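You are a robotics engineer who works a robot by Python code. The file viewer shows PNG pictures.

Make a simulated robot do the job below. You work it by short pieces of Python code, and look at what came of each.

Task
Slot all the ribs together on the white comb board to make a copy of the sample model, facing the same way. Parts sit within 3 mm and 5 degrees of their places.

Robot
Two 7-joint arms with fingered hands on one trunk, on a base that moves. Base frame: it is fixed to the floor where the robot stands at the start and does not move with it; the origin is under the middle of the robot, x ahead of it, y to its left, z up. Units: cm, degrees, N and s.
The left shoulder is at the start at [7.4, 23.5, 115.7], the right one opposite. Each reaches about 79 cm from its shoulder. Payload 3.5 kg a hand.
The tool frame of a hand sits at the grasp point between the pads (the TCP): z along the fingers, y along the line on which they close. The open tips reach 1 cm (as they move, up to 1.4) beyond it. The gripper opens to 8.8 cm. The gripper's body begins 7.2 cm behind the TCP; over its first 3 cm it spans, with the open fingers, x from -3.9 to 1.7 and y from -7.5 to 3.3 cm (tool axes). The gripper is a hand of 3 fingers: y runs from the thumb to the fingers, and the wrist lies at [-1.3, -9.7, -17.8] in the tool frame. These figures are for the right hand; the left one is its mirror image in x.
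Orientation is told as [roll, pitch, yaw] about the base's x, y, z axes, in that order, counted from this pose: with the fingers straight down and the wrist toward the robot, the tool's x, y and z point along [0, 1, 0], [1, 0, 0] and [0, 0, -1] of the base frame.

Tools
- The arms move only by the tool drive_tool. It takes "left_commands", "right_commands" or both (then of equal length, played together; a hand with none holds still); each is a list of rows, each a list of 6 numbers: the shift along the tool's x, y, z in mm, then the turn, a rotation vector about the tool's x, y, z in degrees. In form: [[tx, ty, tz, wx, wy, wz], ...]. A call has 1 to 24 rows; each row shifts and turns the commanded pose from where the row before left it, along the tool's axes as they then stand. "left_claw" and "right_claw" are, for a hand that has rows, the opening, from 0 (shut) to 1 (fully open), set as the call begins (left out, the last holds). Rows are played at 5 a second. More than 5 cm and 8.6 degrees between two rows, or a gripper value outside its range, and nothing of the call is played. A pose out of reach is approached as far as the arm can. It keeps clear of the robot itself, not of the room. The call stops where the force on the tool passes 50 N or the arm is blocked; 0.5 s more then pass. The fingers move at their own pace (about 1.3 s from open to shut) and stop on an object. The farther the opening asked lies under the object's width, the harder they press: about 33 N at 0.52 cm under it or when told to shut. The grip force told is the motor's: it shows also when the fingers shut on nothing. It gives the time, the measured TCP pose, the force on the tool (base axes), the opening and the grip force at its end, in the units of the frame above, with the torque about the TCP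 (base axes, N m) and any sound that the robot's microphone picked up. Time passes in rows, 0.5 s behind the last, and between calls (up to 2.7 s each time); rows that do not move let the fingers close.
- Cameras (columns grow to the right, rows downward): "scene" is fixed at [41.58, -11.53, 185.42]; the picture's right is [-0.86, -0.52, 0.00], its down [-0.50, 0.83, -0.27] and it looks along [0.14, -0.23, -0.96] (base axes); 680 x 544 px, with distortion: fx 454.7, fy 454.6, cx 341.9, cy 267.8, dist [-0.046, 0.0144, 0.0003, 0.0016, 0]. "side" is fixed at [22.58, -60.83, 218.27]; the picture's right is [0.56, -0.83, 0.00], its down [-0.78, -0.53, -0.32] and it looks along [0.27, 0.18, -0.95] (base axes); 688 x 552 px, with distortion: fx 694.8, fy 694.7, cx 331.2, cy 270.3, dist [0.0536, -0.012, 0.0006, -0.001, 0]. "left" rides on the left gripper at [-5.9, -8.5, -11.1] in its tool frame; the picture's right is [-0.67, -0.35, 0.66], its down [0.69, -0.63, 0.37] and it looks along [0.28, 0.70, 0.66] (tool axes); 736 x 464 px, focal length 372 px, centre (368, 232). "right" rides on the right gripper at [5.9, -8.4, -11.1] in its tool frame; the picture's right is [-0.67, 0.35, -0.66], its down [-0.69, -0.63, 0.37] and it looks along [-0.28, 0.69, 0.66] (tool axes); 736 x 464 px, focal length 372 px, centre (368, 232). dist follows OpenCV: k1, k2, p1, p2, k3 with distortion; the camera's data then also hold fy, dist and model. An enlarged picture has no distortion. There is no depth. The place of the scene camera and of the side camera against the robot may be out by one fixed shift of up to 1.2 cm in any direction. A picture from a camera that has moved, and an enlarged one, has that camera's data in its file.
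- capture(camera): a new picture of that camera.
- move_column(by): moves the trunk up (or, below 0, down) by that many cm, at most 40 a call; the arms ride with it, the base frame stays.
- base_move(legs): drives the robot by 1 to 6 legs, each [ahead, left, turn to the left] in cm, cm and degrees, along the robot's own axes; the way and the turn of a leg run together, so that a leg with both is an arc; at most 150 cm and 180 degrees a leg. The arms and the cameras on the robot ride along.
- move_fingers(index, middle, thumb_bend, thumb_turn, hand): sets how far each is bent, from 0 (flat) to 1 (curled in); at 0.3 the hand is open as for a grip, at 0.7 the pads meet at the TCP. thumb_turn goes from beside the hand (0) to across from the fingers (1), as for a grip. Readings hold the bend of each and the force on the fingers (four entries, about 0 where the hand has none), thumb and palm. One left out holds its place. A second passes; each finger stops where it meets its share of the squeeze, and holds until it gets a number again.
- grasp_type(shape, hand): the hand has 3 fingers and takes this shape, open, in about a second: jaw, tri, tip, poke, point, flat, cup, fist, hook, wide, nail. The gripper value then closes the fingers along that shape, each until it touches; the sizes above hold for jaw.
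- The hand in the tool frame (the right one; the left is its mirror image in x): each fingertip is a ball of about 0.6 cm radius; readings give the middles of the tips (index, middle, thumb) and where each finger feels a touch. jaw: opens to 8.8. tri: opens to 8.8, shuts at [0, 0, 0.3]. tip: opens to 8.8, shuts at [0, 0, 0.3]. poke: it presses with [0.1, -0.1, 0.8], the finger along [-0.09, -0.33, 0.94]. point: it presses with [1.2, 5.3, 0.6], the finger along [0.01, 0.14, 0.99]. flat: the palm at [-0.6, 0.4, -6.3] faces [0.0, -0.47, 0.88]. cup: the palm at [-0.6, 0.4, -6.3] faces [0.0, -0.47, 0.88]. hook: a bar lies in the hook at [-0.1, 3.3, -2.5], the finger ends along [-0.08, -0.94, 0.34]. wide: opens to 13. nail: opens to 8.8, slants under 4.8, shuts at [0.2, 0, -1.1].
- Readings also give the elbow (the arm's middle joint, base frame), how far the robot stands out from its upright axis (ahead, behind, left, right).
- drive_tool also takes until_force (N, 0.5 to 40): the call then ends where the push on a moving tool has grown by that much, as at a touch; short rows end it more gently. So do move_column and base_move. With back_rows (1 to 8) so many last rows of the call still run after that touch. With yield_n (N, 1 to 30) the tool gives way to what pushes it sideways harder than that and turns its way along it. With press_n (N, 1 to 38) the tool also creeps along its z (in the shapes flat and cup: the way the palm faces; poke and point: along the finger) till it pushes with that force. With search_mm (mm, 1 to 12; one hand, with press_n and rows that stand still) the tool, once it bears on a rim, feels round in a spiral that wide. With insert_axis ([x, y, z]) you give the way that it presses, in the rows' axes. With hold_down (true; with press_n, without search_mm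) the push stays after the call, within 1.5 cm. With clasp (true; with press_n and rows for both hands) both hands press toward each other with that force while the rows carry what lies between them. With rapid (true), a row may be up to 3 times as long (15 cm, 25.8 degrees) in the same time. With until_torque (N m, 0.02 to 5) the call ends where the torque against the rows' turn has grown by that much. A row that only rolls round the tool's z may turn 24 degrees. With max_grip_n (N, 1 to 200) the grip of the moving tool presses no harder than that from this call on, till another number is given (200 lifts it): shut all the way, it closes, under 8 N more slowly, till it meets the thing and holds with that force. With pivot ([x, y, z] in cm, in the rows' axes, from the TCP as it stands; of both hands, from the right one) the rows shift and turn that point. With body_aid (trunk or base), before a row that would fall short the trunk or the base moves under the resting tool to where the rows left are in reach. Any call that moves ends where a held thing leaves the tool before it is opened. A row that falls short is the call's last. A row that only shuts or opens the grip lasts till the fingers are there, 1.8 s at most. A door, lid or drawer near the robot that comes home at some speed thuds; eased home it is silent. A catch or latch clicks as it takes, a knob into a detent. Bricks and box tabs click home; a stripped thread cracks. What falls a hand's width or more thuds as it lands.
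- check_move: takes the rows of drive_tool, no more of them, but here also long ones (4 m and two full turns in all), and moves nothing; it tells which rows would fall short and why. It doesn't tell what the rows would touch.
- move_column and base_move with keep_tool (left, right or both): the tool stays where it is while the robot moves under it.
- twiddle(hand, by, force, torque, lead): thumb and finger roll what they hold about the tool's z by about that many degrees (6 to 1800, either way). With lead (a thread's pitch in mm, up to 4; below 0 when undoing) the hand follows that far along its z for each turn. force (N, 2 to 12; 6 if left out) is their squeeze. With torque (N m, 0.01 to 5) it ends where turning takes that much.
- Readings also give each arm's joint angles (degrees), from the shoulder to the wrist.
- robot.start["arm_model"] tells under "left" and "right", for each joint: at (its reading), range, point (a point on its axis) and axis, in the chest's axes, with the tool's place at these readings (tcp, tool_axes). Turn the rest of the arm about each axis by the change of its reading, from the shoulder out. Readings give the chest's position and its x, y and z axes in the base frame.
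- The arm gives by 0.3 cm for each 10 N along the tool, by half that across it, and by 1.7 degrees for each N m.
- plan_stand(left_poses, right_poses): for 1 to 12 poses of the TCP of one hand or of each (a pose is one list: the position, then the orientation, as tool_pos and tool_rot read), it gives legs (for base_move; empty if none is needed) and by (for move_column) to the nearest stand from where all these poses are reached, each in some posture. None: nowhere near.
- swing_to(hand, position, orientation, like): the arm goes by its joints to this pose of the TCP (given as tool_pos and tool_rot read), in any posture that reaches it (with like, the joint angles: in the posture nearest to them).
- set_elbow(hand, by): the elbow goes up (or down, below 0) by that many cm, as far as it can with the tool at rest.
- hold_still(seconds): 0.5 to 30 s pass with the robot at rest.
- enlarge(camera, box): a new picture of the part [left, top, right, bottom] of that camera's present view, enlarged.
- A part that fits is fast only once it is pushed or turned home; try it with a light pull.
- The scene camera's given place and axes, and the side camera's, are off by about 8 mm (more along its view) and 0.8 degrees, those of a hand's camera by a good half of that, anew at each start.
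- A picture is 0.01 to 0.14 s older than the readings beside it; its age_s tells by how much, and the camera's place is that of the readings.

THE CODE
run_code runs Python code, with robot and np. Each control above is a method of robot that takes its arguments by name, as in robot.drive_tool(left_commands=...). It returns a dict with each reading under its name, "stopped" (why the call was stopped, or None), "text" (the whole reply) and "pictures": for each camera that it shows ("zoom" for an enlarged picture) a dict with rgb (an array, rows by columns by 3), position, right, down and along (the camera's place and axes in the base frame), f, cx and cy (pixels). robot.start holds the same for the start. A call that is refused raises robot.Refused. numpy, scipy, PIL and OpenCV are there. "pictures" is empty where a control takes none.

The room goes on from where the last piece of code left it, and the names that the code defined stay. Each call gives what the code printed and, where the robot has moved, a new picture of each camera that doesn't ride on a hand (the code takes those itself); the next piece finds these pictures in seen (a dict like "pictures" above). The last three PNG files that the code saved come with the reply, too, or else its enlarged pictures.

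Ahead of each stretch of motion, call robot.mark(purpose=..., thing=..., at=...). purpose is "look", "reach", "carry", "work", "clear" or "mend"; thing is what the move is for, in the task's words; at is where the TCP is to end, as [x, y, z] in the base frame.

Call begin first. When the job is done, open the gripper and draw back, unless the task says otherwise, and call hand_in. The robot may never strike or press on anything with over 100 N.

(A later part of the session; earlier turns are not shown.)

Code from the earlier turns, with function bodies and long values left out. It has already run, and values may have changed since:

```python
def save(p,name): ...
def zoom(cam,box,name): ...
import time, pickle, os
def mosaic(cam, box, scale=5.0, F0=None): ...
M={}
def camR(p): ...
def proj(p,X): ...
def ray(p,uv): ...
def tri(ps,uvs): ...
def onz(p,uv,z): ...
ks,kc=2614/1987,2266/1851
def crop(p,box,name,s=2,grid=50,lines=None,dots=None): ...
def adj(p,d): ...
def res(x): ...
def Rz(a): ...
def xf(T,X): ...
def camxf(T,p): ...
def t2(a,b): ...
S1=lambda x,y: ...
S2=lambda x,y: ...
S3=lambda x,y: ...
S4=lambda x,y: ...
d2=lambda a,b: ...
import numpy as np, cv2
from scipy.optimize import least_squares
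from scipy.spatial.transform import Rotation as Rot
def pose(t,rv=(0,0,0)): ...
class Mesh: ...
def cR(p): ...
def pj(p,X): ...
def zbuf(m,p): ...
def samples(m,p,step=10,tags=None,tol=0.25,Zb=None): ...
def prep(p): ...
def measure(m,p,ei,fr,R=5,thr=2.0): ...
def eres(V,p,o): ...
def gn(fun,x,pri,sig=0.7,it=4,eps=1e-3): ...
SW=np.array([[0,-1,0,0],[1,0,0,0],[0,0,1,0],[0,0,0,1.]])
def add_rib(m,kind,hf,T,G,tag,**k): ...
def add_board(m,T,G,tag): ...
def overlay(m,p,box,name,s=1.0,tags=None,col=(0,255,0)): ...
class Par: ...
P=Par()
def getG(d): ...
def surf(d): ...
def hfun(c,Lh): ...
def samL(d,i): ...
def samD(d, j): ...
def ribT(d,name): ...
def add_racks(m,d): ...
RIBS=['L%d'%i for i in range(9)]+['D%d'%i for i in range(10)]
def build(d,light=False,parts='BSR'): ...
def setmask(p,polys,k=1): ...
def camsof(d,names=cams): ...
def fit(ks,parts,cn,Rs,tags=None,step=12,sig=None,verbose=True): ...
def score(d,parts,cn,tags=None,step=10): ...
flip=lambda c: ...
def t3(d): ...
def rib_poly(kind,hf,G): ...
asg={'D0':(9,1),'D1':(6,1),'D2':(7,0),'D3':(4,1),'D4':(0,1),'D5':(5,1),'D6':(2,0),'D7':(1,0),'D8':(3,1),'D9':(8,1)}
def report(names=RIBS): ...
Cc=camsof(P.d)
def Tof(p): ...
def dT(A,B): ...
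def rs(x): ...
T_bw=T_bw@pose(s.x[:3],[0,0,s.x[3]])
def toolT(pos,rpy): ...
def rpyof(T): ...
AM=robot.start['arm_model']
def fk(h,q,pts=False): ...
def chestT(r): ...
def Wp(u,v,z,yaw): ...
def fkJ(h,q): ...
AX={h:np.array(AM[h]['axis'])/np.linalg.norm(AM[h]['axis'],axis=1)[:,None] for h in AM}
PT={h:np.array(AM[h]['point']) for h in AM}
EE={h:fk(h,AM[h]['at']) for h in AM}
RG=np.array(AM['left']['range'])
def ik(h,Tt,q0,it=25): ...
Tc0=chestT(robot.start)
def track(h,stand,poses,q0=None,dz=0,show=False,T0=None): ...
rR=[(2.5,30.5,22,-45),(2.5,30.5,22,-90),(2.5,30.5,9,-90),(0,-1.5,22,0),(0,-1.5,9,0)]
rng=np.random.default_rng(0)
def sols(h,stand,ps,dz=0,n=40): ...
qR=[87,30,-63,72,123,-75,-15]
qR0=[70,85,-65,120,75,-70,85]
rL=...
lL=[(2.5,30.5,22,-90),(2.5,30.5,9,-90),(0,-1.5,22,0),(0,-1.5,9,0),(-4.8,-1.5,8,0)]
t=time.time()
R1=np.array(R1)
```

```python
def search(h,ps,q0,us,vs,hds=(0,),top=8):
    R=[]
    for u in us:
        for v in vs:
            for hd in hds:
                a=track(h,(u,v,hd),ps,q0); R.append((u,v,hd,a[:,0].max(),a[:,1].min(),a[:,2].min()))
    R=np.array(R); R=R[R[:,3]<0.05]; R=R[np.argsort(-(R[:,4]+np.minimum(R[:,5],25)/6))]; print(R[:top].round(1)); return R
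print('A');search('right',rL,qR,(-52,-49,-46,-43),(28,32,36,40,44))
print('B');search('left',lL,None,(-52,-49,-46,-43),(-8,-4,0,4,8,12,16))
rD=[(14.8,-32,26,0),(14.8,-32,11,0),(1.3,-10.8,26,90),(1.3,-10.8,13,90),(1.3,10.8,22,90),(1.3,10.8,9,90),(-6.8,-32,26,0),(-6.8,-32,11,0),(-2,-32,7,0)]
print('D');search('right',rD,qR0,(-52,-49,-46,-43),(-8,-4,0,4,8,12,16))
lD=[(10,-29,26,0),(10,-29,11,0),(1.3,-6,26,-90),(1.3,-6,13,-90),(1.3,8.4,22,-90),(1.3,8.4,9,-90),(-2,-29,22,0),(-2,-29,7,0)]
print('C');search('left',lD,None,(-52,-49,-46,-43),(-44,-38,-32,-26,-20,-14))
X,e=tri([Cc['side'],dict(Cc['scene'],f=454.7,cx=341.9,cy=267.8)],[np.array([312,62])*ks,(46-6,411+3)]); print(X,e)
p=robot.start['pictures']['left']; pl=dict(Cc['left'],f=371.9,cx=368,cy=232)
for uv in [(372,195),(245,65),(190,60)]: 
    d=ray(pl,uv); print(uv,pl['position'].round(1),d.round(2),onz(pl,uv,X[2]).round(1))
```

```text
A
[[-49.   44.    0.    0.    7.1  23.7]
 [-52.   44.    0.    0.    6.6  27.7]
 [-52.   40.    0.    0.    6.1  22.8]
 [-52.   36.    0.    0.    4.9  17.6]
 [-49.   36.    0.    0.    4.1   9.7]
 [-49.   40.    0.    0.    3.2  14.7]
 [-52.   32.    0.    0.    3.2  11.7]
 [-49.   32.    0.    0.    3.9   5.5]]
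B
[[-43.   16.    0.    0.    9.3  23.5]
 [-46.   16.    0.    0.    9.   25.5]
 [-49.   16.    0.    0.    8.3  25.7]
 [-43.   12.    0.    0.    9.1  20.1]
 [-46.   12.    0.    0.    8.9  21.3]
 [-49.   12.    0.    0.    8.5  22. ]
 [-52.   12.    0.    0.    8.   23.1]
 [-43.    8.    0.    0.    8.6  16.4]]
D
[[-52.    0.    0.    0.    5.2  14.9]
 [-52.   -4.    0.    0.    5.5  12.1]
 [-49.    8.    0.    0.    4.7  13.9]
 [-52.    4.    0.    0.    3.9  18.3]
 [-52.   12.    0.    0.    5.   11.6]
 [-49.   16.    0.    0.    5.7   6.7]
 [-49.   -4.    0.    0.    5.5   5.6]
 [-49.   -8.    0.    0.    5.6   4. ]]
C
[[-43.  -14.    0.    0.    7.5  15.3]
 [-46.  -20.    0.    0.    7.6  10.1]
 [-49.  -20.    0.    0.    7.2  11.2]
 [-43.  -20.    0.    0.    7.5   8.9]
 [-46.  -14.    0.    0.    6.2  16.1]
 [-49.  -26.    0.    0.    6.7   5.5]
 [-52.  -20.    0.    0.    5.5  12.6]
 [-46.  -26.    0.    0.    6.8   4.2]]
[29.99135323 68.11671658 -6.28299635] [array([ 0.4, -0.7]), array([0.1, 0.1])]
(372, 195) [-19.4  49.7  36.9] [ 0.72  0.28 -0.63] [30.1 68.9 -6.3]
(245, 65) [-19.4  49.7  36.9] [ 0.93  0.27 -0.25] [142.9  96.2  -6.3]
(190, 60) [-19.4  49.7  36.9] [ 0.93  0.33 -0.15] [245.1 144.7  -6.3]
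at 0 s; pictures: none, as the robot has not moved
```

```python
stA=(-51,42,0); TrA=pose([stA[0],stA[1],-T_bw[2,3]])@Tc0
track('right',stA,rL,qR,show=True)
S=sols('right',stA,(5.3,40.1,24,90),n=60)
S=[s for s in S if s[0][5]<0]
for q,sv,el in sorted(S,key=lambda a:a[0][6])[::2]: print(q.round(),round(sv,1),el.round())
q0=np.array(AM['right']['at'])
def simswing(q1):
    for a in np.linspace(0,1,11):
        T,pn=fk('right',q0*(1-a)+q1*a,True); T=TrA@T
        print(round(a,1),'tcp',T[:3,3].round(),'cam',xf(T,[5.9,-8.4,-11.1]).round(),'wrist',xf(TrA,pn[5]).round(),'elbow',xf(TrA,pn[3]).round())
q1=min(S,key=lambda s:abs(s[0][2]+70))[0]; print(q1.round()); simswing(q1)
print('left tcp',xf(TrA,AM['left']['tcp']).round(),xf(TrA,np.array(AM['left']['point'])).round().tolist())
```

```text
right (5.5, 40, 26, 90) [  94.   34.  -46.   63.  135. -103.   -8.] err 0.00 sv 6.8 margin 29 elbow [-14.  13.  33.]
right (5.5, 40, 10.5, 90) [ 75.  29. -43.  68. 117. -93. -18.] err 0.00 sv 7.4 margin 47 elbow [-15.  13.  22.]
right (9.6, -1.5, 24, 0) [ 69.  77. -36.  76. 103. -88.  40.] err 0.00 sv 7.6 margin 61 elbow [-27.  -7.  32.]
right (9.6, -1.5, 11, 0) [ 54.  73. -37.  80.  90. -70.  37.] err 0.00 sv 7.3 margin 64 elbow [-28.  -7.  27.]
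right (5.5, 35, 20, 90) [  81.   37.  -39.   70.  130. -105.  -10.] err 0.00 sv 7.7 margin 34 elbow [-15.  10.  27.]
right (5.5, 37.7, 5.5, 90) [ 67.  27. -38.  68. 112. -94. -22.] err 0.00 sv 7.6 margin 50 elbow [-17.  12.  19.]
right (-9.6, -1.5, 16, 0) [-17.  89.  31. 120.  98. -74.  49.] err 0.00 sv 8.3 margin 24 elbow [-46. -12.  30.]
right (-9.6, -1.5, 5.5, 0) [-11.  82.  11. 120.  78. -62.  48.] err 0.00 sv 6.8 margin 24 elbow [-46. -12.  26.]
[ 134.   32. -138.   65. -149.  -68.  -62.] 5.8 [-19.  19.  49.]
[ 134.   32. -138.   65. -149.  -68.  -62.] 5.8 [-19.  19.  49.]
[ 134.   33. -137.   65. -149.  -68.  -62.] 5.8 [-19.  19.  49.]
[ 134.   33. -137.   65. -150.  -68.  -62.] 5.8 [-19.  19.  49.]
[ 124.  -20.  113.   66.   -4. -141.  -47.] 7.9 [-21.  38.  37.]
[ 99.  39. -64.  66. 143. -89. -17.] 6.6 [-14.  12.  36.]
[ 96.  38. -57.  65. 139. -93. -14.] 6.7 [-14.  12.  34.]
[ 94.  37. -54.  65. 137. -95. -12.] 6.8 [-14.  12.  33.]
[ 94.  36. -52.  65. 136. -97. -11.] 6.9 [-14.  12.  33.]
[ 93.  36. -51.  65. 135. -98. -11.] 6.9 [-14.  12.  33.]
[ 92.  35. -49.  65. 135. -99. -10.] 6.9 [-14.  13.  32.]
[  90.   33.  -44.   65.  132. -103.   -7.] 7.1 [-14.  13.  31.]
[  87.   29.  -35.   65.  127. -110.   -3.] 7.4 [-14.  14.  29.]
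[  87.   29.  -34.   65.  127. -111.   -3.] 7.5 [-14.  15.  29.]
[ 99.  39. -64.  66. 143. -89. -17.]
0.0 tcp [-8. 26. 27.] cam [-16.  32.  38.] wrist [-18.  25.  44.] elbow [-25.  -3.  42.]
0.1 tcp [-11.  34.  27.] cam [-16.  35.  41.] wrist [-15.  26.  45.] elbow [-24.  -2.  42.]
0.2 tcp [-13.  41.  32.] cam [-13.  36.  46.] wrist [-12.  26.  46.] elbow [-22.  -0.  42.]
0.3 tcp [-12.  46.  40.] cam [-8. 36. 50.] wrist [-10.  27.  46.] elbow [-21.   1.  41.]
0.4 tcp [-6. 48. 48.] cam [-1. 34. 51.] wrist [-7. 28. 46.] elbow [-20.   2.  40.]
0.5 tcp [ 3. 46. 52.] cam [ 4. 31. 49.] wrist [-4. 28. 46.] elbow [-18.   4.  40.]
0.6 tcp [12. 42. 50.] cam [ 8. 29. 44.] wrist [-2. 29. 45.] elbow [-17.   5.  39.]
0.7 tcp [18. 39. 42.] cam [ 8. 29. 38.] wrist [ 0. 29. 45.] elbow [-16.   7.  38.]
0.8 tcp [18. 38. 33.] cam [ 5. 30. 35.] wrist [ 3. 30. 44.] elbow [-16.   8.  37.]
0.9 tcp [13. 39. 26.] cam [ 2. 31. 34.] wrist [ 5. 30. 43.] elbow [-15.  10.  36.]
1.0 tcp [ 5. 40. 24.] cam [-1. 32. 35.] wrist [ 7. 30. 42.] elbow [-14.  12.  36.]
left tcp [ 2. 62. 26.] [[-46.0, 59.0, 30.0], [-44.0, 66.0, 31.0], [-38.0, 72.0, 31.0], [-22.0, 86.0, 33.0], [-15.0, 80.0, 37.0], [-7.0, 64.0, 44.0], [-4.0, 64.0, 40.0]]
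at 0 s; pictures: none, as the robot has not moved
```

```python
LOG=[]; LAST=dict(robot.start)
def keep(r,show=('tool_pos','tool_rot','ft_force','moment','width','gripper_force'),hands=('right',)):
    global LAST
    LAST=dict(LAST); LAST.update({k:v for k,v in r.items() if k!='pictures'}); LOG.append({k:v for k,v in r.items() if k!='pictures'})
    for h in hands: print(h,' '.join('%s=%s'%(k,r.get(h+'_'+k)) for k in show),'stopped=',r['stopped'])
    return r
robot.mark(purpose='reach',thing='tallest light rib',at=list(xf(T_bw,[5.3,40.1,24]).round(1)))
r=keep(robot.base_move(legs=[[13.0,9.3,-5.4]])); print(r['text'])
```

```text
right tool_pos=[55.3, -11.07, 110.99] tool_rot=[-0.1, 0.3, -5.4] ft_force=[-0.8, 0.1, -1.1] moment=[-0.02, 0.04, -0.01] width=8.76 gripper_force=0.1 stopped= None
clock: 2.0
left_tool_pos: [68.98, 23.88, 110.9]
left_tool_rot: [0.0, 0.1, -5.3]
left_ft_force: [-0.2, -0.3, -0.6]
left_moment: [0.01, 0.01, 0.0]
left_width: 8.77
left_gripper_force: 0.0
left_shape: jaw
left_bend: [0.3, 0.3, 0.3, 0.97]
left_finger forces: [0.1, 0.1, 0.1, 0.1, 0.0, 0.0]
left_fingertips: [[-0.55, 4.93, 0.18], [0.94, 4.99, 0.27], [0.03, -5.04, 0.13]]
left_joint angles: [81.8, 65.5, -42.7, 109.6, 104.9, -113.5, 94.3]
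left_elbow: [46.95, 49.53, 117.99]
right_tool_pos: [55.3, -11.07, 110.99]
right_tool_rot: [-0.1, 0.3, -5.4]
right_ft_force: [-0.8, 0.1, -1.1]
right_moment: [-0.02, 0.04, -0.01]
right_width: 8.76
right_gripper_force: 0.1
right_shape: jaw
right_bend: [0.3, 0.3, 0.3, 0.97]
right_finger forces: [0.0, 0.0, 0.1, 0.1, 0.1, 0.0]
right_fingertips: [[0.49, 4.95, 0.23], [-0.86, 5.07, 0.3], [-0.08, -5.04, 0.09]]
right_joint angles: [107.0, 76.3, -68.9, 131.7, -131.7, 102.4, -130.5]
right_elbow: [34.75, -38.5, 127.36]
trunk travel left (down, up): [-22.5, 23.0]
robot x, y, heading: [13.71, 8.8, -5.4]
stands out: [60.1, 24.1, 51.3, 51.2]
chest position: [15.27, 8.54, 114.9]
chest axes: [[0.9852, -0.0939, -0.1434], [0.0949, 0.9955, -0.0003], [0.1428, -0.0133, 0.9897]]
at 2 s; pictures: scene, side
```

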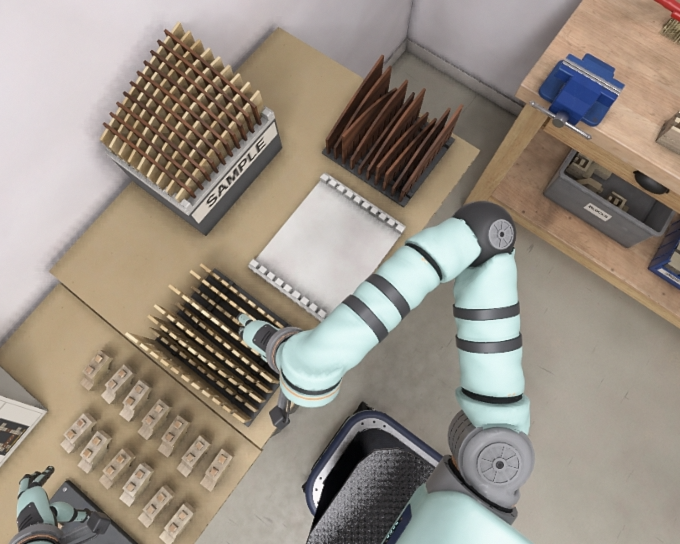

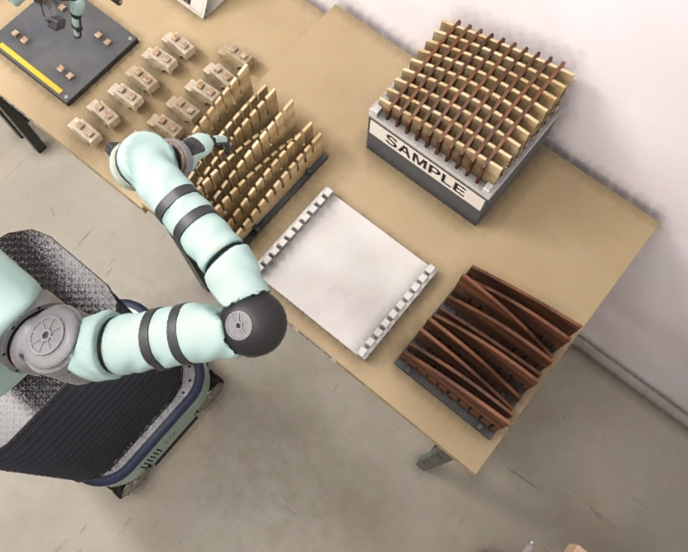

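```python
pickle.dump({k:{a:b for a,b in v.items() if a not in('g',)} for k,v in camsof(P.d).items()},open('CAM0.pkl','wb'))
G=getG(P.d); FIX={c:Tof(camsof(P.d)[c]) for c in ('side','scene')}
HF={n:hfun(P.d['h'+n],13.8 if n[0]=='L' else 11) for n in RIBS}
POSE={n:ribT(P.d,n) for n in RIBS}; RACK=dict(POSE)
def homeT(n):
    k,fl=asg[n]
    if n[0]=='L': return pose([(k-4)*2.4,0,0.8],[0,0,-90 if fl else 90])
    return pose([0,(4.5-k)*2.4,0.8],[0,0,180 if fl else 0])
def add_static(m):
    d=P.d; add_board(m,BOARD,G,'B'); add_racks(m,d)
    s=d['sam']; T=pose(s[:3],[0,0,s[3]]); add_board(m,T,G,'SB'); m.box(-G['bu'],G['bu'],-G['bv'],G['bv'],-s[2],-0.8,T,'ped',measure=False)
    for i in range(9): add_rib(m,'L',hfun(samL(d,i),13.8),T@pose([(i-4)*G['p'],0,0])@SW,G,'SL%d'%i)
    for j in range(10): add_rib(m,'D',hfun(samD(d,j),11),T@pose([0,(4.5-j)*G['p'],0]),G,'SD%d'%j)
    for k in ('lr','dr'):     # rack blocks, only to hide things
        r=d[k]; T=pose(r[:3],[0,0,r[3]])
        if k=='lr':
            for sx in (-9.6,9.6):
                for i in range(10): m.box(sx-.5,sx+.5,(i-4.5)*2.4-.85,(i-4.5)*2.4+.85,0,1.1,T,'blk',measure=False)
        else:
            for sy in (-8.4,8.4):
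                for i in range(11): m.box((i-5)*2.4-.85,(i-5)*2.4+.85,sy-.5,sy+.5,0,1.1,T,'blk',measure=False)
BOARD=pose([0,0,0.8])
def world(poses=None):
    m=Mesh(); add_static(m); m.rng={}
    for n in RIBS:
        T=(poses or {}).get(n,POSE[n]); a=m.n; add_rib(m,n[0],HF[n],T,G,n); m.rng[n]=(a,m.n)
    return m.done()
def setT(p,T): q=dict(p); q['position']=T[:3,3].copy(); q['right'],q['down'],q['along']=T[:3,:3].T; return q
def Tpose(x): return pose(x[:3],x[3:6])
def fitcam(p,T0,m,Rs=(10,7,5,3,2.5),tags=None,step=14,sg=(1,1,1,1,1,1)):
    prep(p); T=T0.copy()
    for R in Rs:
        q=setT(p,T); ei,fr=samples(m,q,step,tags); o=measure(m,q,ei,fr,R)
        f=lambda x:(eres(m.V,setT(p,T@Tpose(x)),o),o['w'])
        x,Hs=gn(f,np.zeros(6),lambda x:x/np.array(sg),sig=max(0.6,R/3.5)); r=f(x)[0]; T=T@Tpose(x)
    return T,dict(n=len(r),tot=o['tot'],med=float(np.median(np.abs(r)).round(2)),in1=float(np.mean(np.abs(r)<1).round(2)))
def handmask(p):
    a=cv2.blur(p['rgb'],(5,5)).astype(int); teal=(a[...,1]-a[...,0]>9)&(a[...,2]-a[...,0]>4)&(a[...,1]>=a[...,2]-2)
    k=max(3,int(p['f']/90)); mk=cv2.morphologyEx(teal.astype(np.uint8),cv2.MORPH_OPEN,np.ones((k,k),np.uint8))
    return cv2.dilate(mk,np.ones((9,9),np.uint8))
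def toolB(r,h): return toolT(r[h+'_tool_pos'],r[h+'_tool_rot'])
MOUNT={h:np.linalg.inv(toolB(robot.start,h))@Tof(M[h]) for h in ('left','right')}
CAL={'right':[(Tof(M['right']),Tof(camsof(P.d)['right']))],'left':[(Tof(M['left']),Tof(camsof(P.d)['left']))]}
t=time.time(); p=mosaic('right',[0,0,736,464],2.0); print(time.time()-t,p['rgb'].shape)
print(dT(MOUNT['right'],np.linalg.inv(toolB(LAST,'right'))@Tof(p)).round(2)); print(MOUNT['right'].round(3))
p['mask']=handmask(p); m=world()
E0=np.linalg.inv(CAL['right'][0][0])@T_bw@CAL['right'][0][1]
T0=np.linalg.inv(T_bw)@Tof(p)@E0
T,inf=fitcam(p,T0,m); print(inf,dT(T0,T).round(2),time.time()-t)
CAL['right'].append((Tof(p),T))
overlay(m,setT(p,T),np.array([0,0,p['rgb'].shape[1],p['rgb'].shape[0]]),'c.png',0.9);
```

```text
9.307440757751465 (928, 1472, 3)
[ 0.22  0.09 -0.1   0.12  0.    0.29]
[[ -0.669  -0.686  -0.287   6.059]
 [  0.348  -0.63    0.695  -8.479]
 [ -0.657   0.365   0.66  -11.005]
 [  0.      0.      0.      1.   ]]
{'n': 2392, 'tot': 2633, 'med': 0.4, 'in1': 0.81} [-0.05  0.01  0.06 -0.05  0.01 -0.13] 15.747674465179443
at 2 s; pictures: c.png
```

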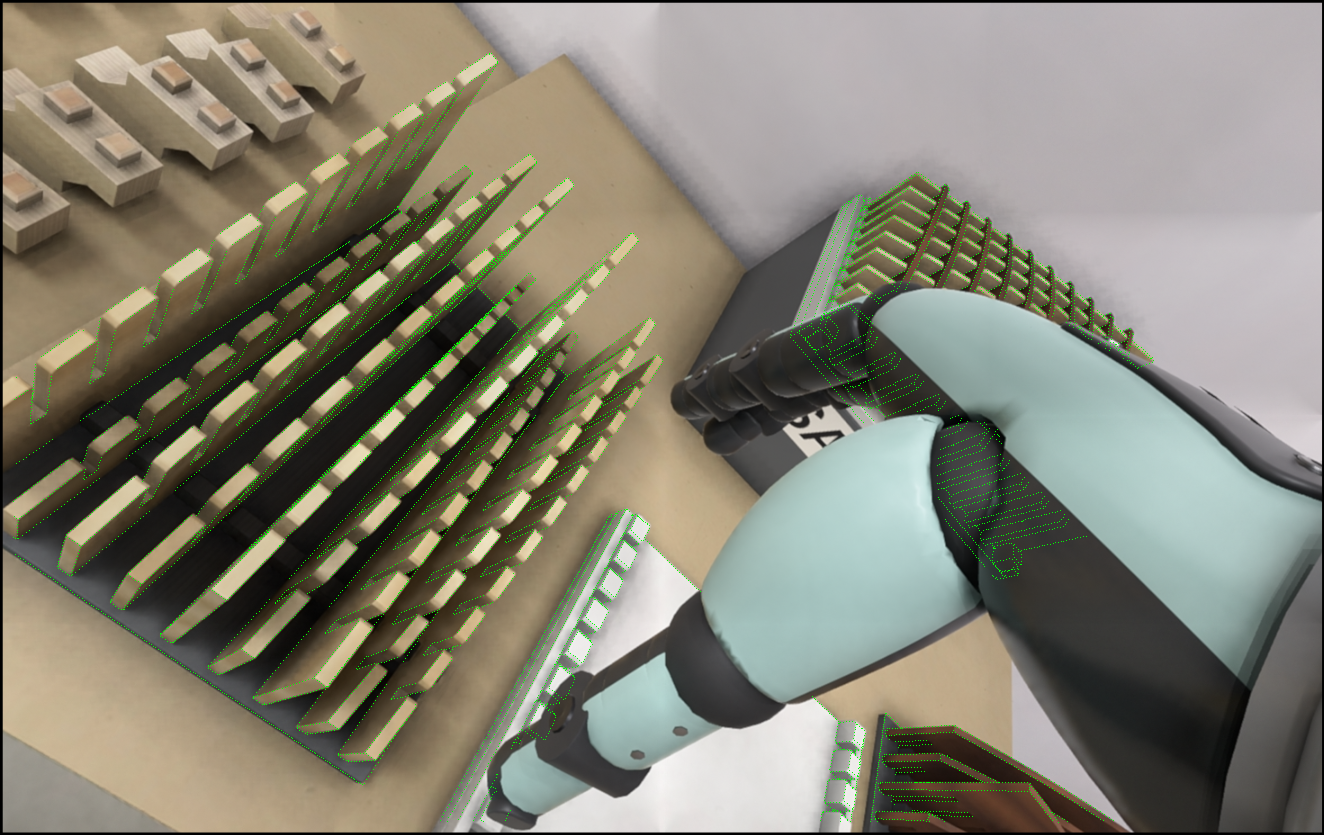

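```python
def com(n):
    Pn=np.array(rib_poly(n[0],HF[n],G)[0]); x,y=Pn.T; x1,y1=np.roll(x,-1),np.roll(y,-1); c=x*y1-x1*y; A=c.sum()/2
    return ((x+x1)*c).sum()/6/A,((y+y1)*c).sum()/6/A,abs(A)
for n in RIBS: print(n,asg[n],np.round(com(n),2),round(HF[n](com(n)[0]),2))
Tt=T_bw@toolT([5.3,40.1,21],[0,0,90])
robot.mark(purpose='reach',thing='tallest light rib',at=list(Tt[:3,3].round(1)))
r=keep(robot.swing_to(hand='right',position=[float(v) for v in Tt[:3,3]],orientation=[float(v) for v in rpyof(Tt)],like=[90,35,-48,65,132,-99,-10]))
print(r['right_joint angles'],r['right_elbow'],r['clock'],r['chest position'],Tt[:3,3],rpyof(Tt))
```

```text
L0 (8, 1) [  1.62   5.23 261.83] 11.38
L1 (0, 1) [  1.8    2.72 135.08] 5.99
L2 (5, 1) [  1.5    4.71 236.64] 10.79
L3 (6, 1) [  1.53   4.93 247.62] 11.14
L4 (4, 0) [ -1.51   4.44 222.63] 10.24
L5 (7, 1) [  1.57   5.09 255.33] 11.3
L6 (2, 0) [ -1.59   3.66 183.26] 8.41
L7 (3, 1) [  1.51   4.09 205.39] 9.45
L8 (1, 1) [  1.65   3.22 160.75] 7.29
D0 (9, 1) [ -1.29   6.   202.58] 11.35
D1 (6, 1) [ -1.2    5.57 188.43] 10.94
D2 (7, 0) [  1.22   5.75 194.55] 11.19
D3 (4, 1) [ -1.2    5.06 170.86] 10.04
D4 (0, 1) [ -1.38   3.5  116.96] 6.71
D5 (5, 1) [ -1.2    5.35 180.71] 10.57
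D6 (2, 0) [  1.25   4.36 146.75] 8.59
D7 (1, 0) [  1.3    3.95 132.74] 7.71
D8 (3, 1) [ -1.22   4.75 160.21] 9.42
D9 (8, 1) [ -1.25   5.93 200.49] 11.4
right tool_pos=[69.41, 2.5, 105.72] tool_rot=[0.1, -0.3, 84.3] ft_force=[1.1, 0.0, -1.2] moment=[0.0, -0.01, -0.01] width=8.76 gripper_force=0.0 stopped= None
[87.9, 33.6, -47.5, 68.6, 129.2, -96.5, -9.5] [47.59, -23.85, 114.65] 7.5 [15.19, 8.65, 115.01] [ 69.40844645   2.52272936 105.69615117] [ 0.          0.         84.56177225]
at 7 s; pictures: scene, side
```

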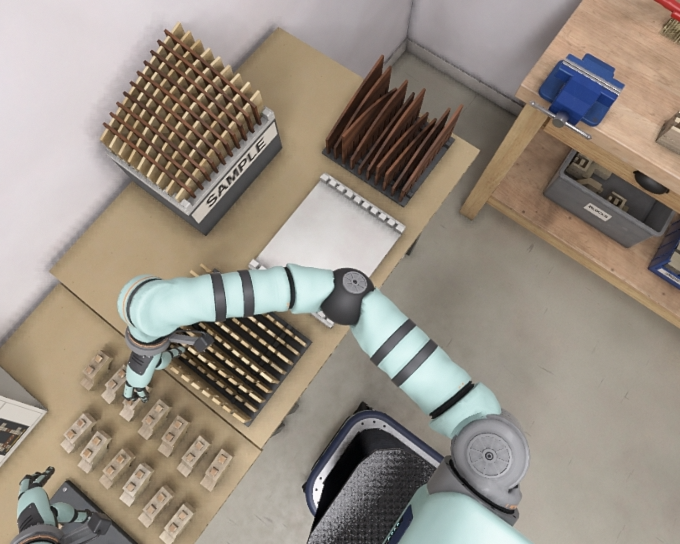

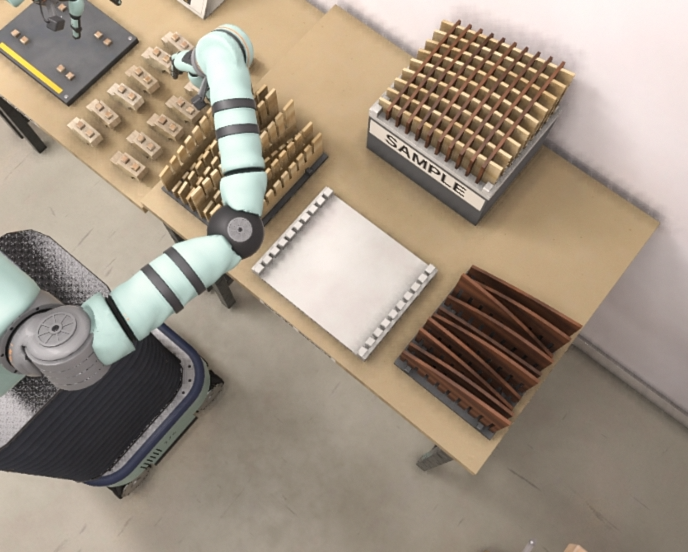

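```python
p=mosaic('right',[0,0,736,464],2.0); p['mask']=handmask(p); m=world()
T0=np.linalg.inv(T_bw)@Tof(p)@E0
T,inf=fitcam(p,T0,m,Rs=(14,10,7,5,3,2.5)); print(inf,dT(T0,T).round(2))
CAL['right'].append((Tof(p),T))
print('mount from target',(np.linalg.inv(Tt)@Tof(p)).round(3))
overlay(m,setT(p,T),np.array([0,0,p['rgb'].shape[1],p['rgb'].shape[0]]),'c.png',0.7);
pH=p
```

```text
{'n': 242, 'tot': 560, 'med': 0.84, 'in1': 0.56} [-0.21  0.25 -0.34  0.47  0.77  0.03]
mount from target [[ -0.671  -0.684  -0.286   5.886]
 [  0.345  -0.63    0.696  -8.429]
 [ -0.656   0.368   0.659 -11.084]
 [  0.      0.      0.      1.   ]]
at 7 s; pictures: c.png
```

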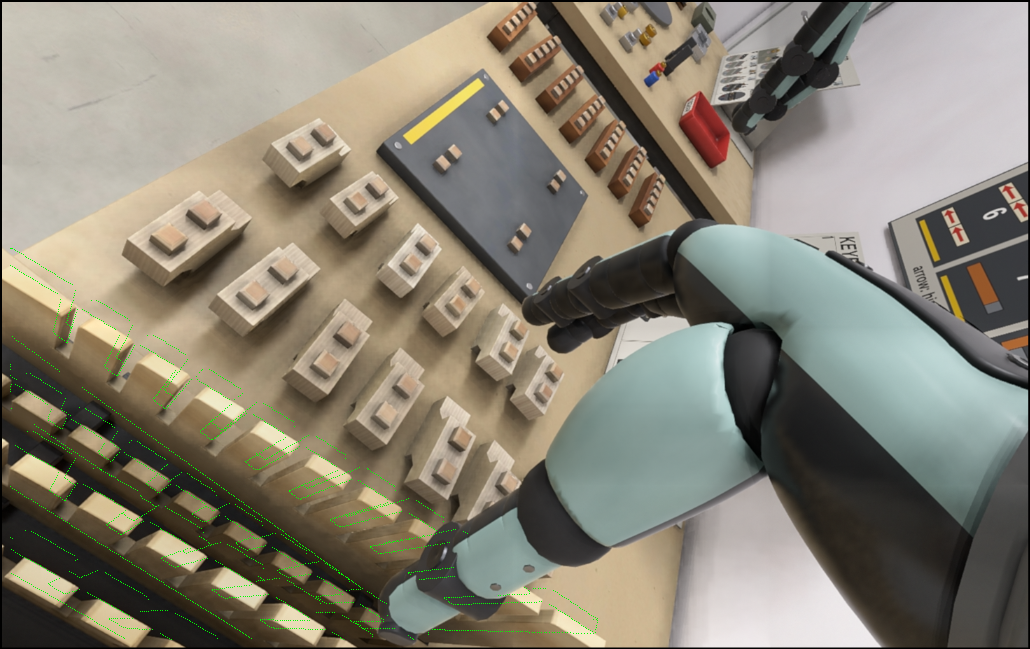

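```python
def grads(p,s=1.5):
    k='gr%.1f'%s
    if k not in p:
        gs=[cv2.GaussianBlur(g,(0,0),s) for g in prep(p)]
        gx=sum(cv2.Sobel(g,cv2.CV_32F,1,0) for g in gs)/24; gy=sum(cv2.Sobel(g,cv2.CV_32F,0,1) for g in gs)/24
        p[k]=(gx,gy)
    return p[k]
def escore(p,A,B,fr,s=1.5):
    X=A*(1-fr[:,None])+B*fr[:,None]; u=pj(p,X); t=pj(p,B)-pj(p,A); t/=np.linalg.norm(t,axis=1)[:,None]
    gx,gy=grads(p,s); H,W=gx.shape; ui=np.clip(np.round(u).astype(int),0,[W-1,H-1]); a=gx[ui[:,1],ui[:,0]]; b=gy[ui[:,1],ui[:,0]]
    gnm=np.abs(-t[:,1]*a+t[:,0]*b); gt=np.abs(t[:,0]*a+t[:,1]*b)
    return np.clip(gnm-2*gt,0,4).mean()
def coarse(p,T0,m,rng3=(0.9,0.9,0.6),st=0.15,tags=None):
    grads(p); q=setT(p,T0); ei,fr=samples(m,q,16,tags); A=m.V[m.E[ei,0]];B=m.V[m.E[ei,1]]; out=[]
    for dx in np.arange(-rng3[0],rng3[0]+.01,st):
        for dy in np.arange(-rng3[1],rng3[1]+.01,st):
            for dz in np.arange(-rng3[2],rng3[2]+.01,st):
                d=np.array([dx,dy,dz]); out.append((escore(q,A-d,B-d,fr),dx,dy,dz))
    out=np.array(sorted(out,reverse=True)); return pose(out[0,1:])@T0,out[:3]
T1,o=coarse(p,T0,m); print(o.round(2))
T,inf=fitcam(p,T1,m,Rs=(6,5,3,2.5),step=8); print(inf,(T[:3,3]-T0[:3,3]).round(2),dT(T0,T).round(2))
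CAL['right'][-1]=(Tof(p),T)
a=overlay(m,setT(p,T),np.array([0,330,900,928]),'c.png',1.0);
```

```text
[[ 2.31 -0.6   0.45  0.  ]
 [ 2.3  -0.6   0.45  0.15]
 [ 2.29 -0.45  0.45  0.15]]
{'n': 908, 'tot': 951, 'med': 0.26, 'in1': 0.9} [-0.64  0.42 -0.04] [-0.31 -0.69  0.13 -0.05  0.27 -0.07]
at 7 s; pictures: c.png
```

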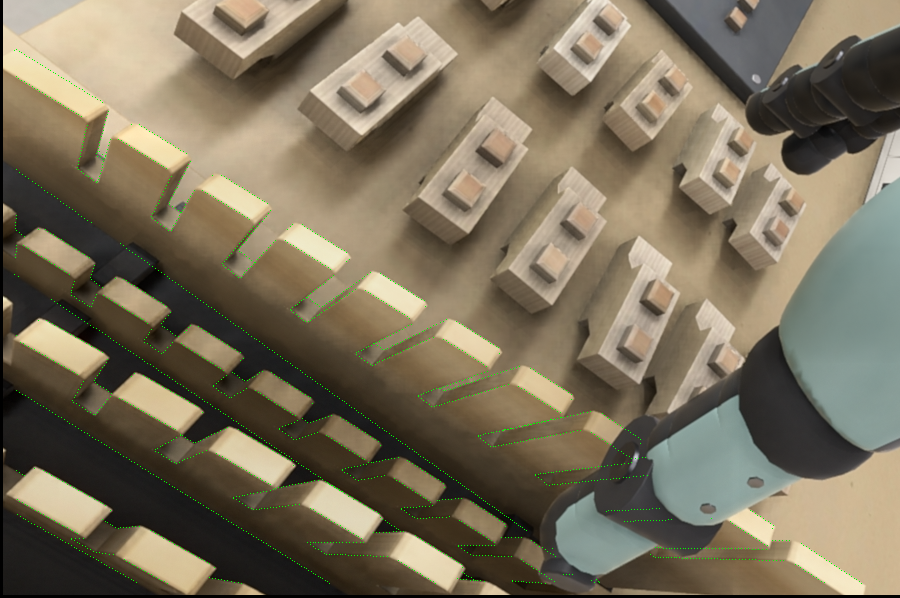

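```python
MOUNT['right']=np.linalg.inv(Tt)@Tof(p)
def meanT(Ts,w=None):
    T=np.eye(4); T[:3,3]=np.average([t[:3,3] for t in Ts],0,w); T[:3,:3]=Rot.from_matrix([t[:3,:3] for t in Ts]).mean(w).as_matrix(); return T
nom=np.eye(4); nom[:3,3]=[5.9,-8.42,-11.1]; u_,_,v_=np.linalg.svd(np.array([[-0.671,0.347,-0.656],[-0.686,-0.629,0.366],[-0.285,0.695,0.660]]).T); nom[:3,:3]=u_@v_
MOUNT['right']=nom; 
mir=np.diag([-1,1,1,1.]); nl=mir@nom@np.diag([-1,1,1,1.]); nl[1,3]=-8.47; print(dT(nl,MOUNT['left']).round(2)); MOUNT['left']=nl
print(dT(Tt,Tof(p)@np.linalg.inv(nom)).round(2))
EC={'right':np.eye(4),'left':np.eye(4)}; T_bw0=T_bw.copy(); TIPOBS={'right':[],'left':[]}
def handeye(verbose=True):
    global T_bw
    def rs(x):
        T=T_bw0@Tpose(x[:6]); r=list(x[:6]/np.array([.6,.6,.6,.15,.15,.4]))
        for i,h in enumerate(('right','left')):
            e=x[6+6*i:12+6*i]; r+=list(e/0.3)
            for Tb,Tw in CAL[h]: r+=list(dT(Tb@Tpose(e),T@Tw)/np.array([.04,.04,.04,.07,.07,.07]))
            for X,d,sg in TIPOBS[h]:
                q=xf(np.linalg.inv(MOUNT[h]@Tpose(e)),X); r+=list((q[:2]-np.array(d)*q[2])/sg)
        return np.array(r)
    s=least_squares(rs,np.zeros(18),loss='soft_l1'); T_bw=T_bw0@Tpose(s.x[:6]); EC['right']=Tpose(s.x[6:12]); EC['left']=Tpose(s.x[12:])
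    if verbose:
        print(s.x.reshape(3,6).round(2),'cost',round(s.cost,1))
        for h in CAL:
            for Tb,Tw in CAL[h][-6:]: print(' ',h,dT(Tb@EC[h],T_bw@Tw).round(2))
handeye()
z=robot.enlarge(camera='right',box=[350,190,470,280])['pictures']['zoom']; z2=robot.enlarge(camera='right',box=[250,385,370,464])['pictures']['zoom']
def tipdraw(z,h,tips,Ecam):
    q=setT(z,MOUNT[h]@Ecam); o=z['rgb'].copy()
    for X in tips:
        X=np.array(X); d=X-q['position']; d/=np.linalg.norm(d); a=np.cross(d,[0,0,1]); a/=np.linalg.norm(a); b=np.cross(d,a)
        c=pj(q,X+0.6*(np.cos(np.linspace(0,6.28,40))[:,None]*a+np.sin(np.linspace(0,6.28,40))[:,None]*b))
        for u in c: cv2.circle(o,(int(u[0]),int(u[1])),1,(255,0,0),-1)
    return o
g=lambda o:(255*(o/255.)**0.7).astype(np.uint8)
save(g(np.hstack([tipdraw(z,'right',LAST['right_fingertips'],EC['right']),tipdraw(z2,'right',LAST['right_fingertips'],EC['right'])])),'c.png'); print(LAST['right_fingertips'])
```

```text
[0.04 0.14 0.07 0.27 0.09 0.  ]
[-0.02 -0.    0.01 -0.08  0.04  0.11]
[[ 0.4   0.01 -0.05 -0.12 -0.03 -0.18]
 [ 0.1  -0.3   0.07 -0.47  0.07 -0.24]
 [-0.02 -0.49  1.01 -0.1   0.21 -0.13]] cost 9.2
  right [ 0.03 -0.   -0.04  0.04 -0.04  0.04]
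  right [-0.02  0.01  0.03 -0.   -0.02 -0.08]
  right [-0.   -0.01  0.   -0.07  0.09  0.01]
  left [-0.   -0.    0.01 -0.01  0.01 -0.01]
[[0.49, 4.95, 0.23], [-0.86, 5.07, 0.3], [-0.08, -5.04, 0.09]]
at 7 s; pictures: c.png
```

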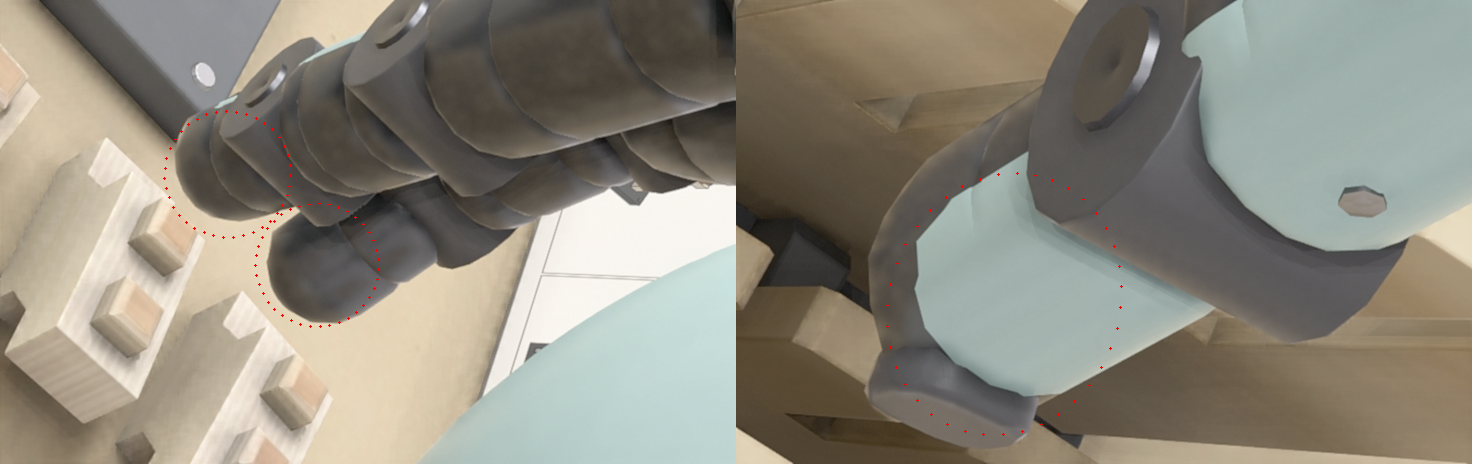

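```python
inv=np.linalg.inv
CMD={'right':Tt.copy(),'left':None}
def lerpT(A,B,a):
    T=np.eye(4); T[:3,3]=A[:3,3]*(1-a)+B[:3,3]*a
    T[:3,:3]=Rot.from_rotvec(a*Rot.from_matrix(B[:3,:3]@A[:3,:3].T).as_rotvec()).as_matrix()@A[:3,:3]; return T
def rows_of(T0,Ts):
    rows=[]
    for T in Ts:
        d=dT(T0,T); rows.append([float(round(v,3)) for v in np.r_[d[:3]*10,d[3:]]]); T0=T
    return rows
def line(A,B,step=2.5,deg=7,ease=True,n=None):
    d=dT(A,B); n=n or max(1,int(np.ceil(max(np.linalg.norm(d[:3])/step,np.linalg.norm(d[3:])/deg)*(1.3 if ease else 1))))
    a=(np.arange(n)+1)/n
    if ease and n>2: a=0.5*a+0.5*(0.5-0.5*np.cos(np.pi*a))
    return [lerpT(A,B,x) for x in a]
def toolnow(h):
    p=robot.capture(camera=h)['pictures'][h]; return Tof(p)@inv(MOUNT[h])
def Wof(Tb): T=inv(T_bw)@Tb; return np.r_[T[:3,3],rpyof(T)].round(2)
def drive(h,Ts,claw=None,show=True,**kw):
    rows=rows_of(CMD[h],Ts); a={h+'_commands':rows}
    if claw is not None: a[h+'_claw']=float(claw)
    r=robot.drive_tool(**a,**kw); keep(r,hands=(h,) if show else (),show=('ft_force','moment','width','gripper_force'))
    CMD[h]=Ts[-1].copy(); Tn=toolnow(h); NOW[h]=Tn
    if show: print('  at',Wof(Tn),'off cmd (tool axes)',dT(CMD[h],Tn).round(2),'rows',len(rows),'t',r['clock'])
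    return r
NOW={}
def WT(u,v,z,yaw): return T_bw@toolT([u,v,z],[0,0,yaw])
n='L0'; g=xf(POSE[n],[2.2,0,HF[n](2.4)-0.9]); print(g, Wof(CMD['right']))
Th=WT(g[0],g[1],g[2]+3.0,90)
robot.mark(purpose='reach',thing='tallest light rib',at=list(WT(*g,90)[:3,3].round(1)))
r=drive('right',line(CMD['right'],Th,n=5),claw=0.16); print(r['text'])
```

```text
[ 6.18346477 40.08706866 11.14949367] [ 4.78 40.06 21.13  0.02 -0.12 90.18]
right ft_force=[0.2, -0.2, -0.3] moment=[0.01, -0.02, -0.02] width=1.7 gripper_force=11.6 stopped= None
  at [ 6.25 40.14 14.16 -0.02  0.27 90.06] off cmd (tool axes) [-0.06  0.05 -0.01  0.27 -0.02 -0.06] rows 5 t 8.9
clock: 8.9
left_tool_pos: [68.96, 23.9, 110.91]
left_tool_rot: [0.0, 0.1, -5.3]
left_ft_force: [0.6, 0.5, 0.4]
left_moment: [-0.01, -0.01, -0.01]
left_width: 8.77
left_gripper_force: 0.1
left_shape: jaw
left_bend: [0.3, 0.3, 0.3, 0.97]
left_finger forces: [0.0, 0.0, 0.0, 0.1, 0.0, 0.0]
left_fingertips: [[-0.55, 4.93, 0.18], [0.94, 4.99, 0.27], [0.03, -5.04, 0.13]]
left_joint angles: [81.4, 65.4, -42.7, 109.7, 104.5, -113.2, 94.3]
left_elbow: [47.1, 49.64, 118.05]
right_tool_pos: [70.76, 2.37, 98.53]
right_tool_rot: [-0.2, 0.3, 84.5]
right_ft_force: [0.2, -0.2, -0.3]
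right_moment: [0.01, -0.02, -0.02]
right_width: 1.7
right_gripper_force: 11.6
right_shape: jaw
right_bend: [0.62, 0.61, 0.62, 1.0]
right_finger forces: [0.0, 0.0, 0.1, 0.0, 0.1, 0.1]
right_fingertips: [[0.53, 1.37, 0.42], [-0.91, 1.57, 0.4], [0.0, -1.65, 0.35]]
right_joint angles: [81.8, 29.8, -47.9, 64.7, 122.6, -91.9, -17.2]
right_elbow: [47.6, -23.17, 110.73]
right joints allow a turn about the tool's z of: [170.0, -30.0]
trunk travel left (down, up): [-22.5, 23.0]
robot x, y, heading: [13.69, 8.79, -5.4]
stands out: [64.2, 24.1, 51.3, 36.2]
chest position: [15.21, 8.65, 115.01]
chest axes: [[0.9855, -0.0941, -0.1413], [0.0949, 0.9955, -0.0006], [0.1407, -0.0128, 0.99]]
at 9 s; pictures: scene, side
```

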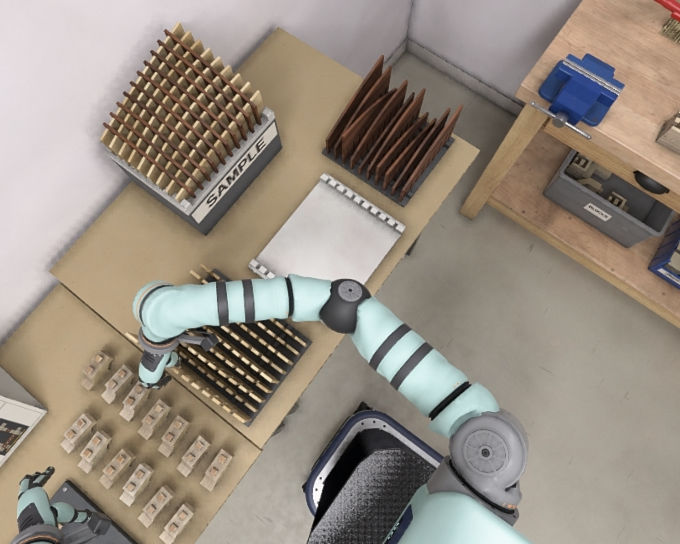

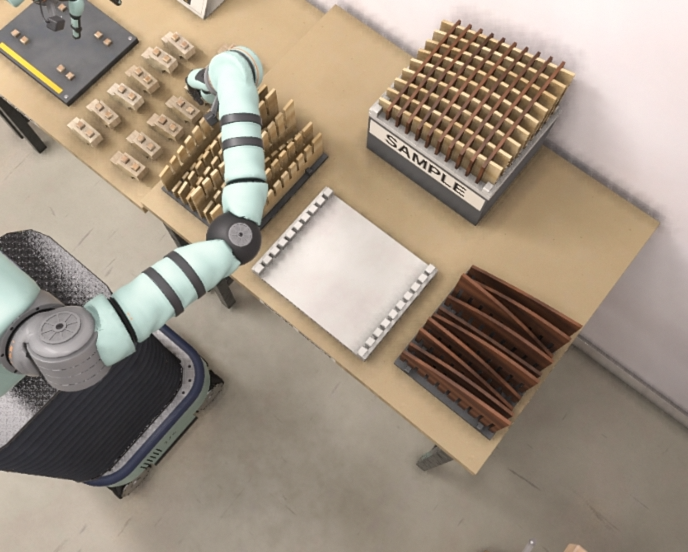

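```python
def handpic(h,scale=2.0):
    p=mosaic(h,[0,0,736,464],scale); p['mask']=handmask(p); return p
def locate(h,p,m=None,add=True,Rs=(6,4,3,2.5),tags=None):
    m=m or world(); T0=inv(T_bw)@Tof(p)@EC[h]; T,inf=fitcam(p,T0,m,Rs=Rs,step=10,tags=tags,sg=(.3,.3,.3,.4,.4,.4))
    tw=T@inv(EC[h])@inv(MOUNT[h]); t0=T0@inv(EC[h])@inv(MOUNT[h])
    print('cam fit',inf,'tool in W',np.r_[tw[:3,3],rpyof(tw)].round(2),'minus predicted',(tw[:3,3]-t0[:3,3]).round(2))
    if add: CAL[h].append((Tof(p),T))
    return T
p=handpic('right'); m=world(); T=locate('right',p,m)
a=overlay(m,setT(p,T),np.array([0,200,1100,928]),None,0.9)
def fixzoom(c,X,half):
    q=setT(dict(robot.start['pictures'][c]),FIX[c]); u=pj(q,np.array(X,float)); W,H={'scene':(680,544),'side':(688,552)}[c]
    b=[int(max(0,u[0]-half*1.25)),int(max(0,u[1]-half)),int(min(W,u[0]+half*1.25)),int(min(H,u[1]+half))]
    z=robot.enlarge(camera=c,box=b)['pictures']['zoom']; return setT(z,FIX[c])
z1=fixzoom('scene',[6,40,17],45); z2=fixzoom('side',[6,40,17],45)
save(a,'c.png'); save(np.hstack([z1['rgb'][:540],z2['rgb'][:540]]),'c2.png')
```

```text
cam fit {'n': 1018, 'tot': 1062, 'med': 0.32, 'in1': 0.88} tool in W [ 6.27 40.08 14.12 -0.02  0.24 90.05] minus predicted [ 0.02 -0.06 -0.04]
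at 9 s; pictures: c.png, c2.png
```

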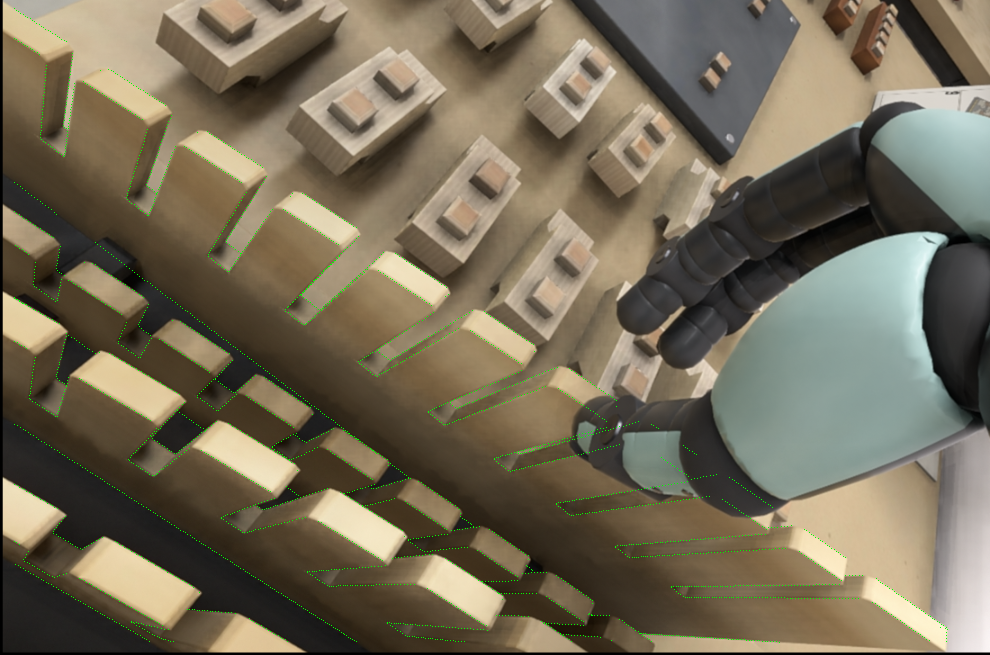

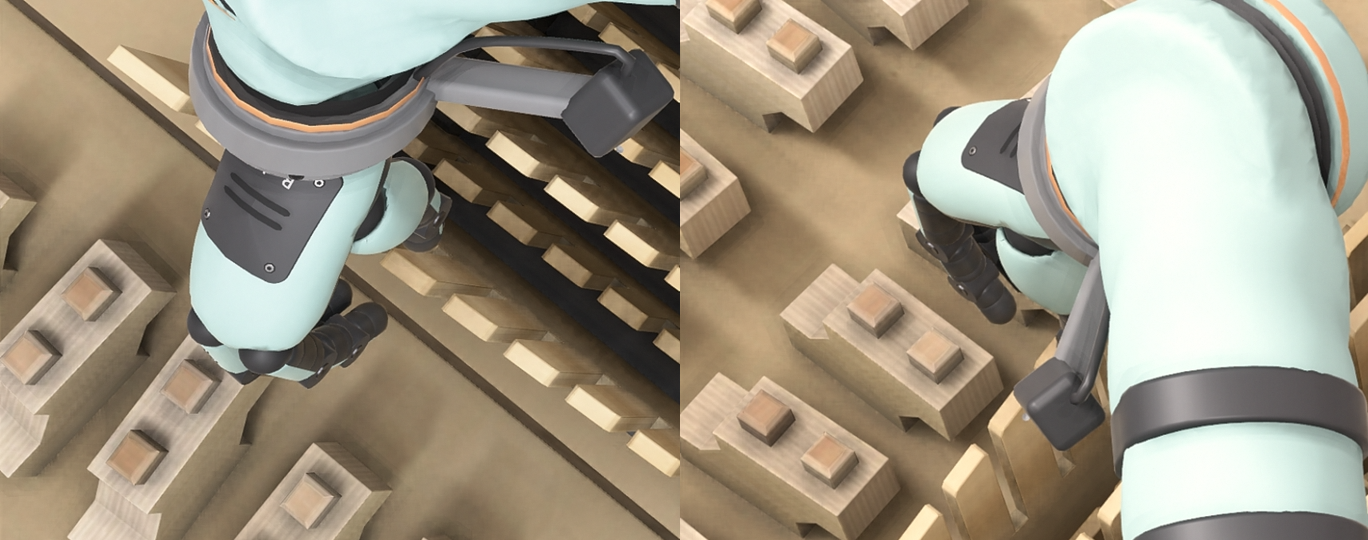

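```python
z=robot.enlarge(camera='right',box=[290,130,560,400])['pictures']['zoom']; q=setT(z,MOUNT['right']@EC['right'])
o=(255*(z['rgb']/255.)**0.65).astype(np.uint8); o=cv2.resize(o,None,fx=2,fy=2,interpolation=cv2.INTER_CUBIC)
for x,ys,col in ((1.15,np.arange(0,5.1,1),(255,0,0)),(0.65,np.arange(-5,-0.9,1),(0,0,255))):
    for y in ys:
        for zz in np.arange(-5,1.1,1):
            u=(pj(q,np.array([x,y,zz]))+0.5)*2; cv2.circle(o,(int(u[0]),int(u[1])),2,col,-1); cv2.putText(o,'%d,%d'%(y,zz),(int(u[0])+3,int(u[1])-3),0,0.33,col,1)
save(o[:,200:1300],'c.png')
r=robot.check_move(right_commands=[[0,0,1,0,0,0]]); print(r['text'][:300], r.keys())
```

```text
every row is in reach
right fingertips at the last pose, as now bent (base frame): [[70.5, 3.8, 98.2], [71.9, 3.8, 98.2], [70.7, 0.8, 98.3]] dict_keys(['stopped', 'text', 'every row is in reach', 'right fingertips at the last pose, as now bent (base frame)', 'pictures'])
at 9 s; pictures: scene, side, c.png
```

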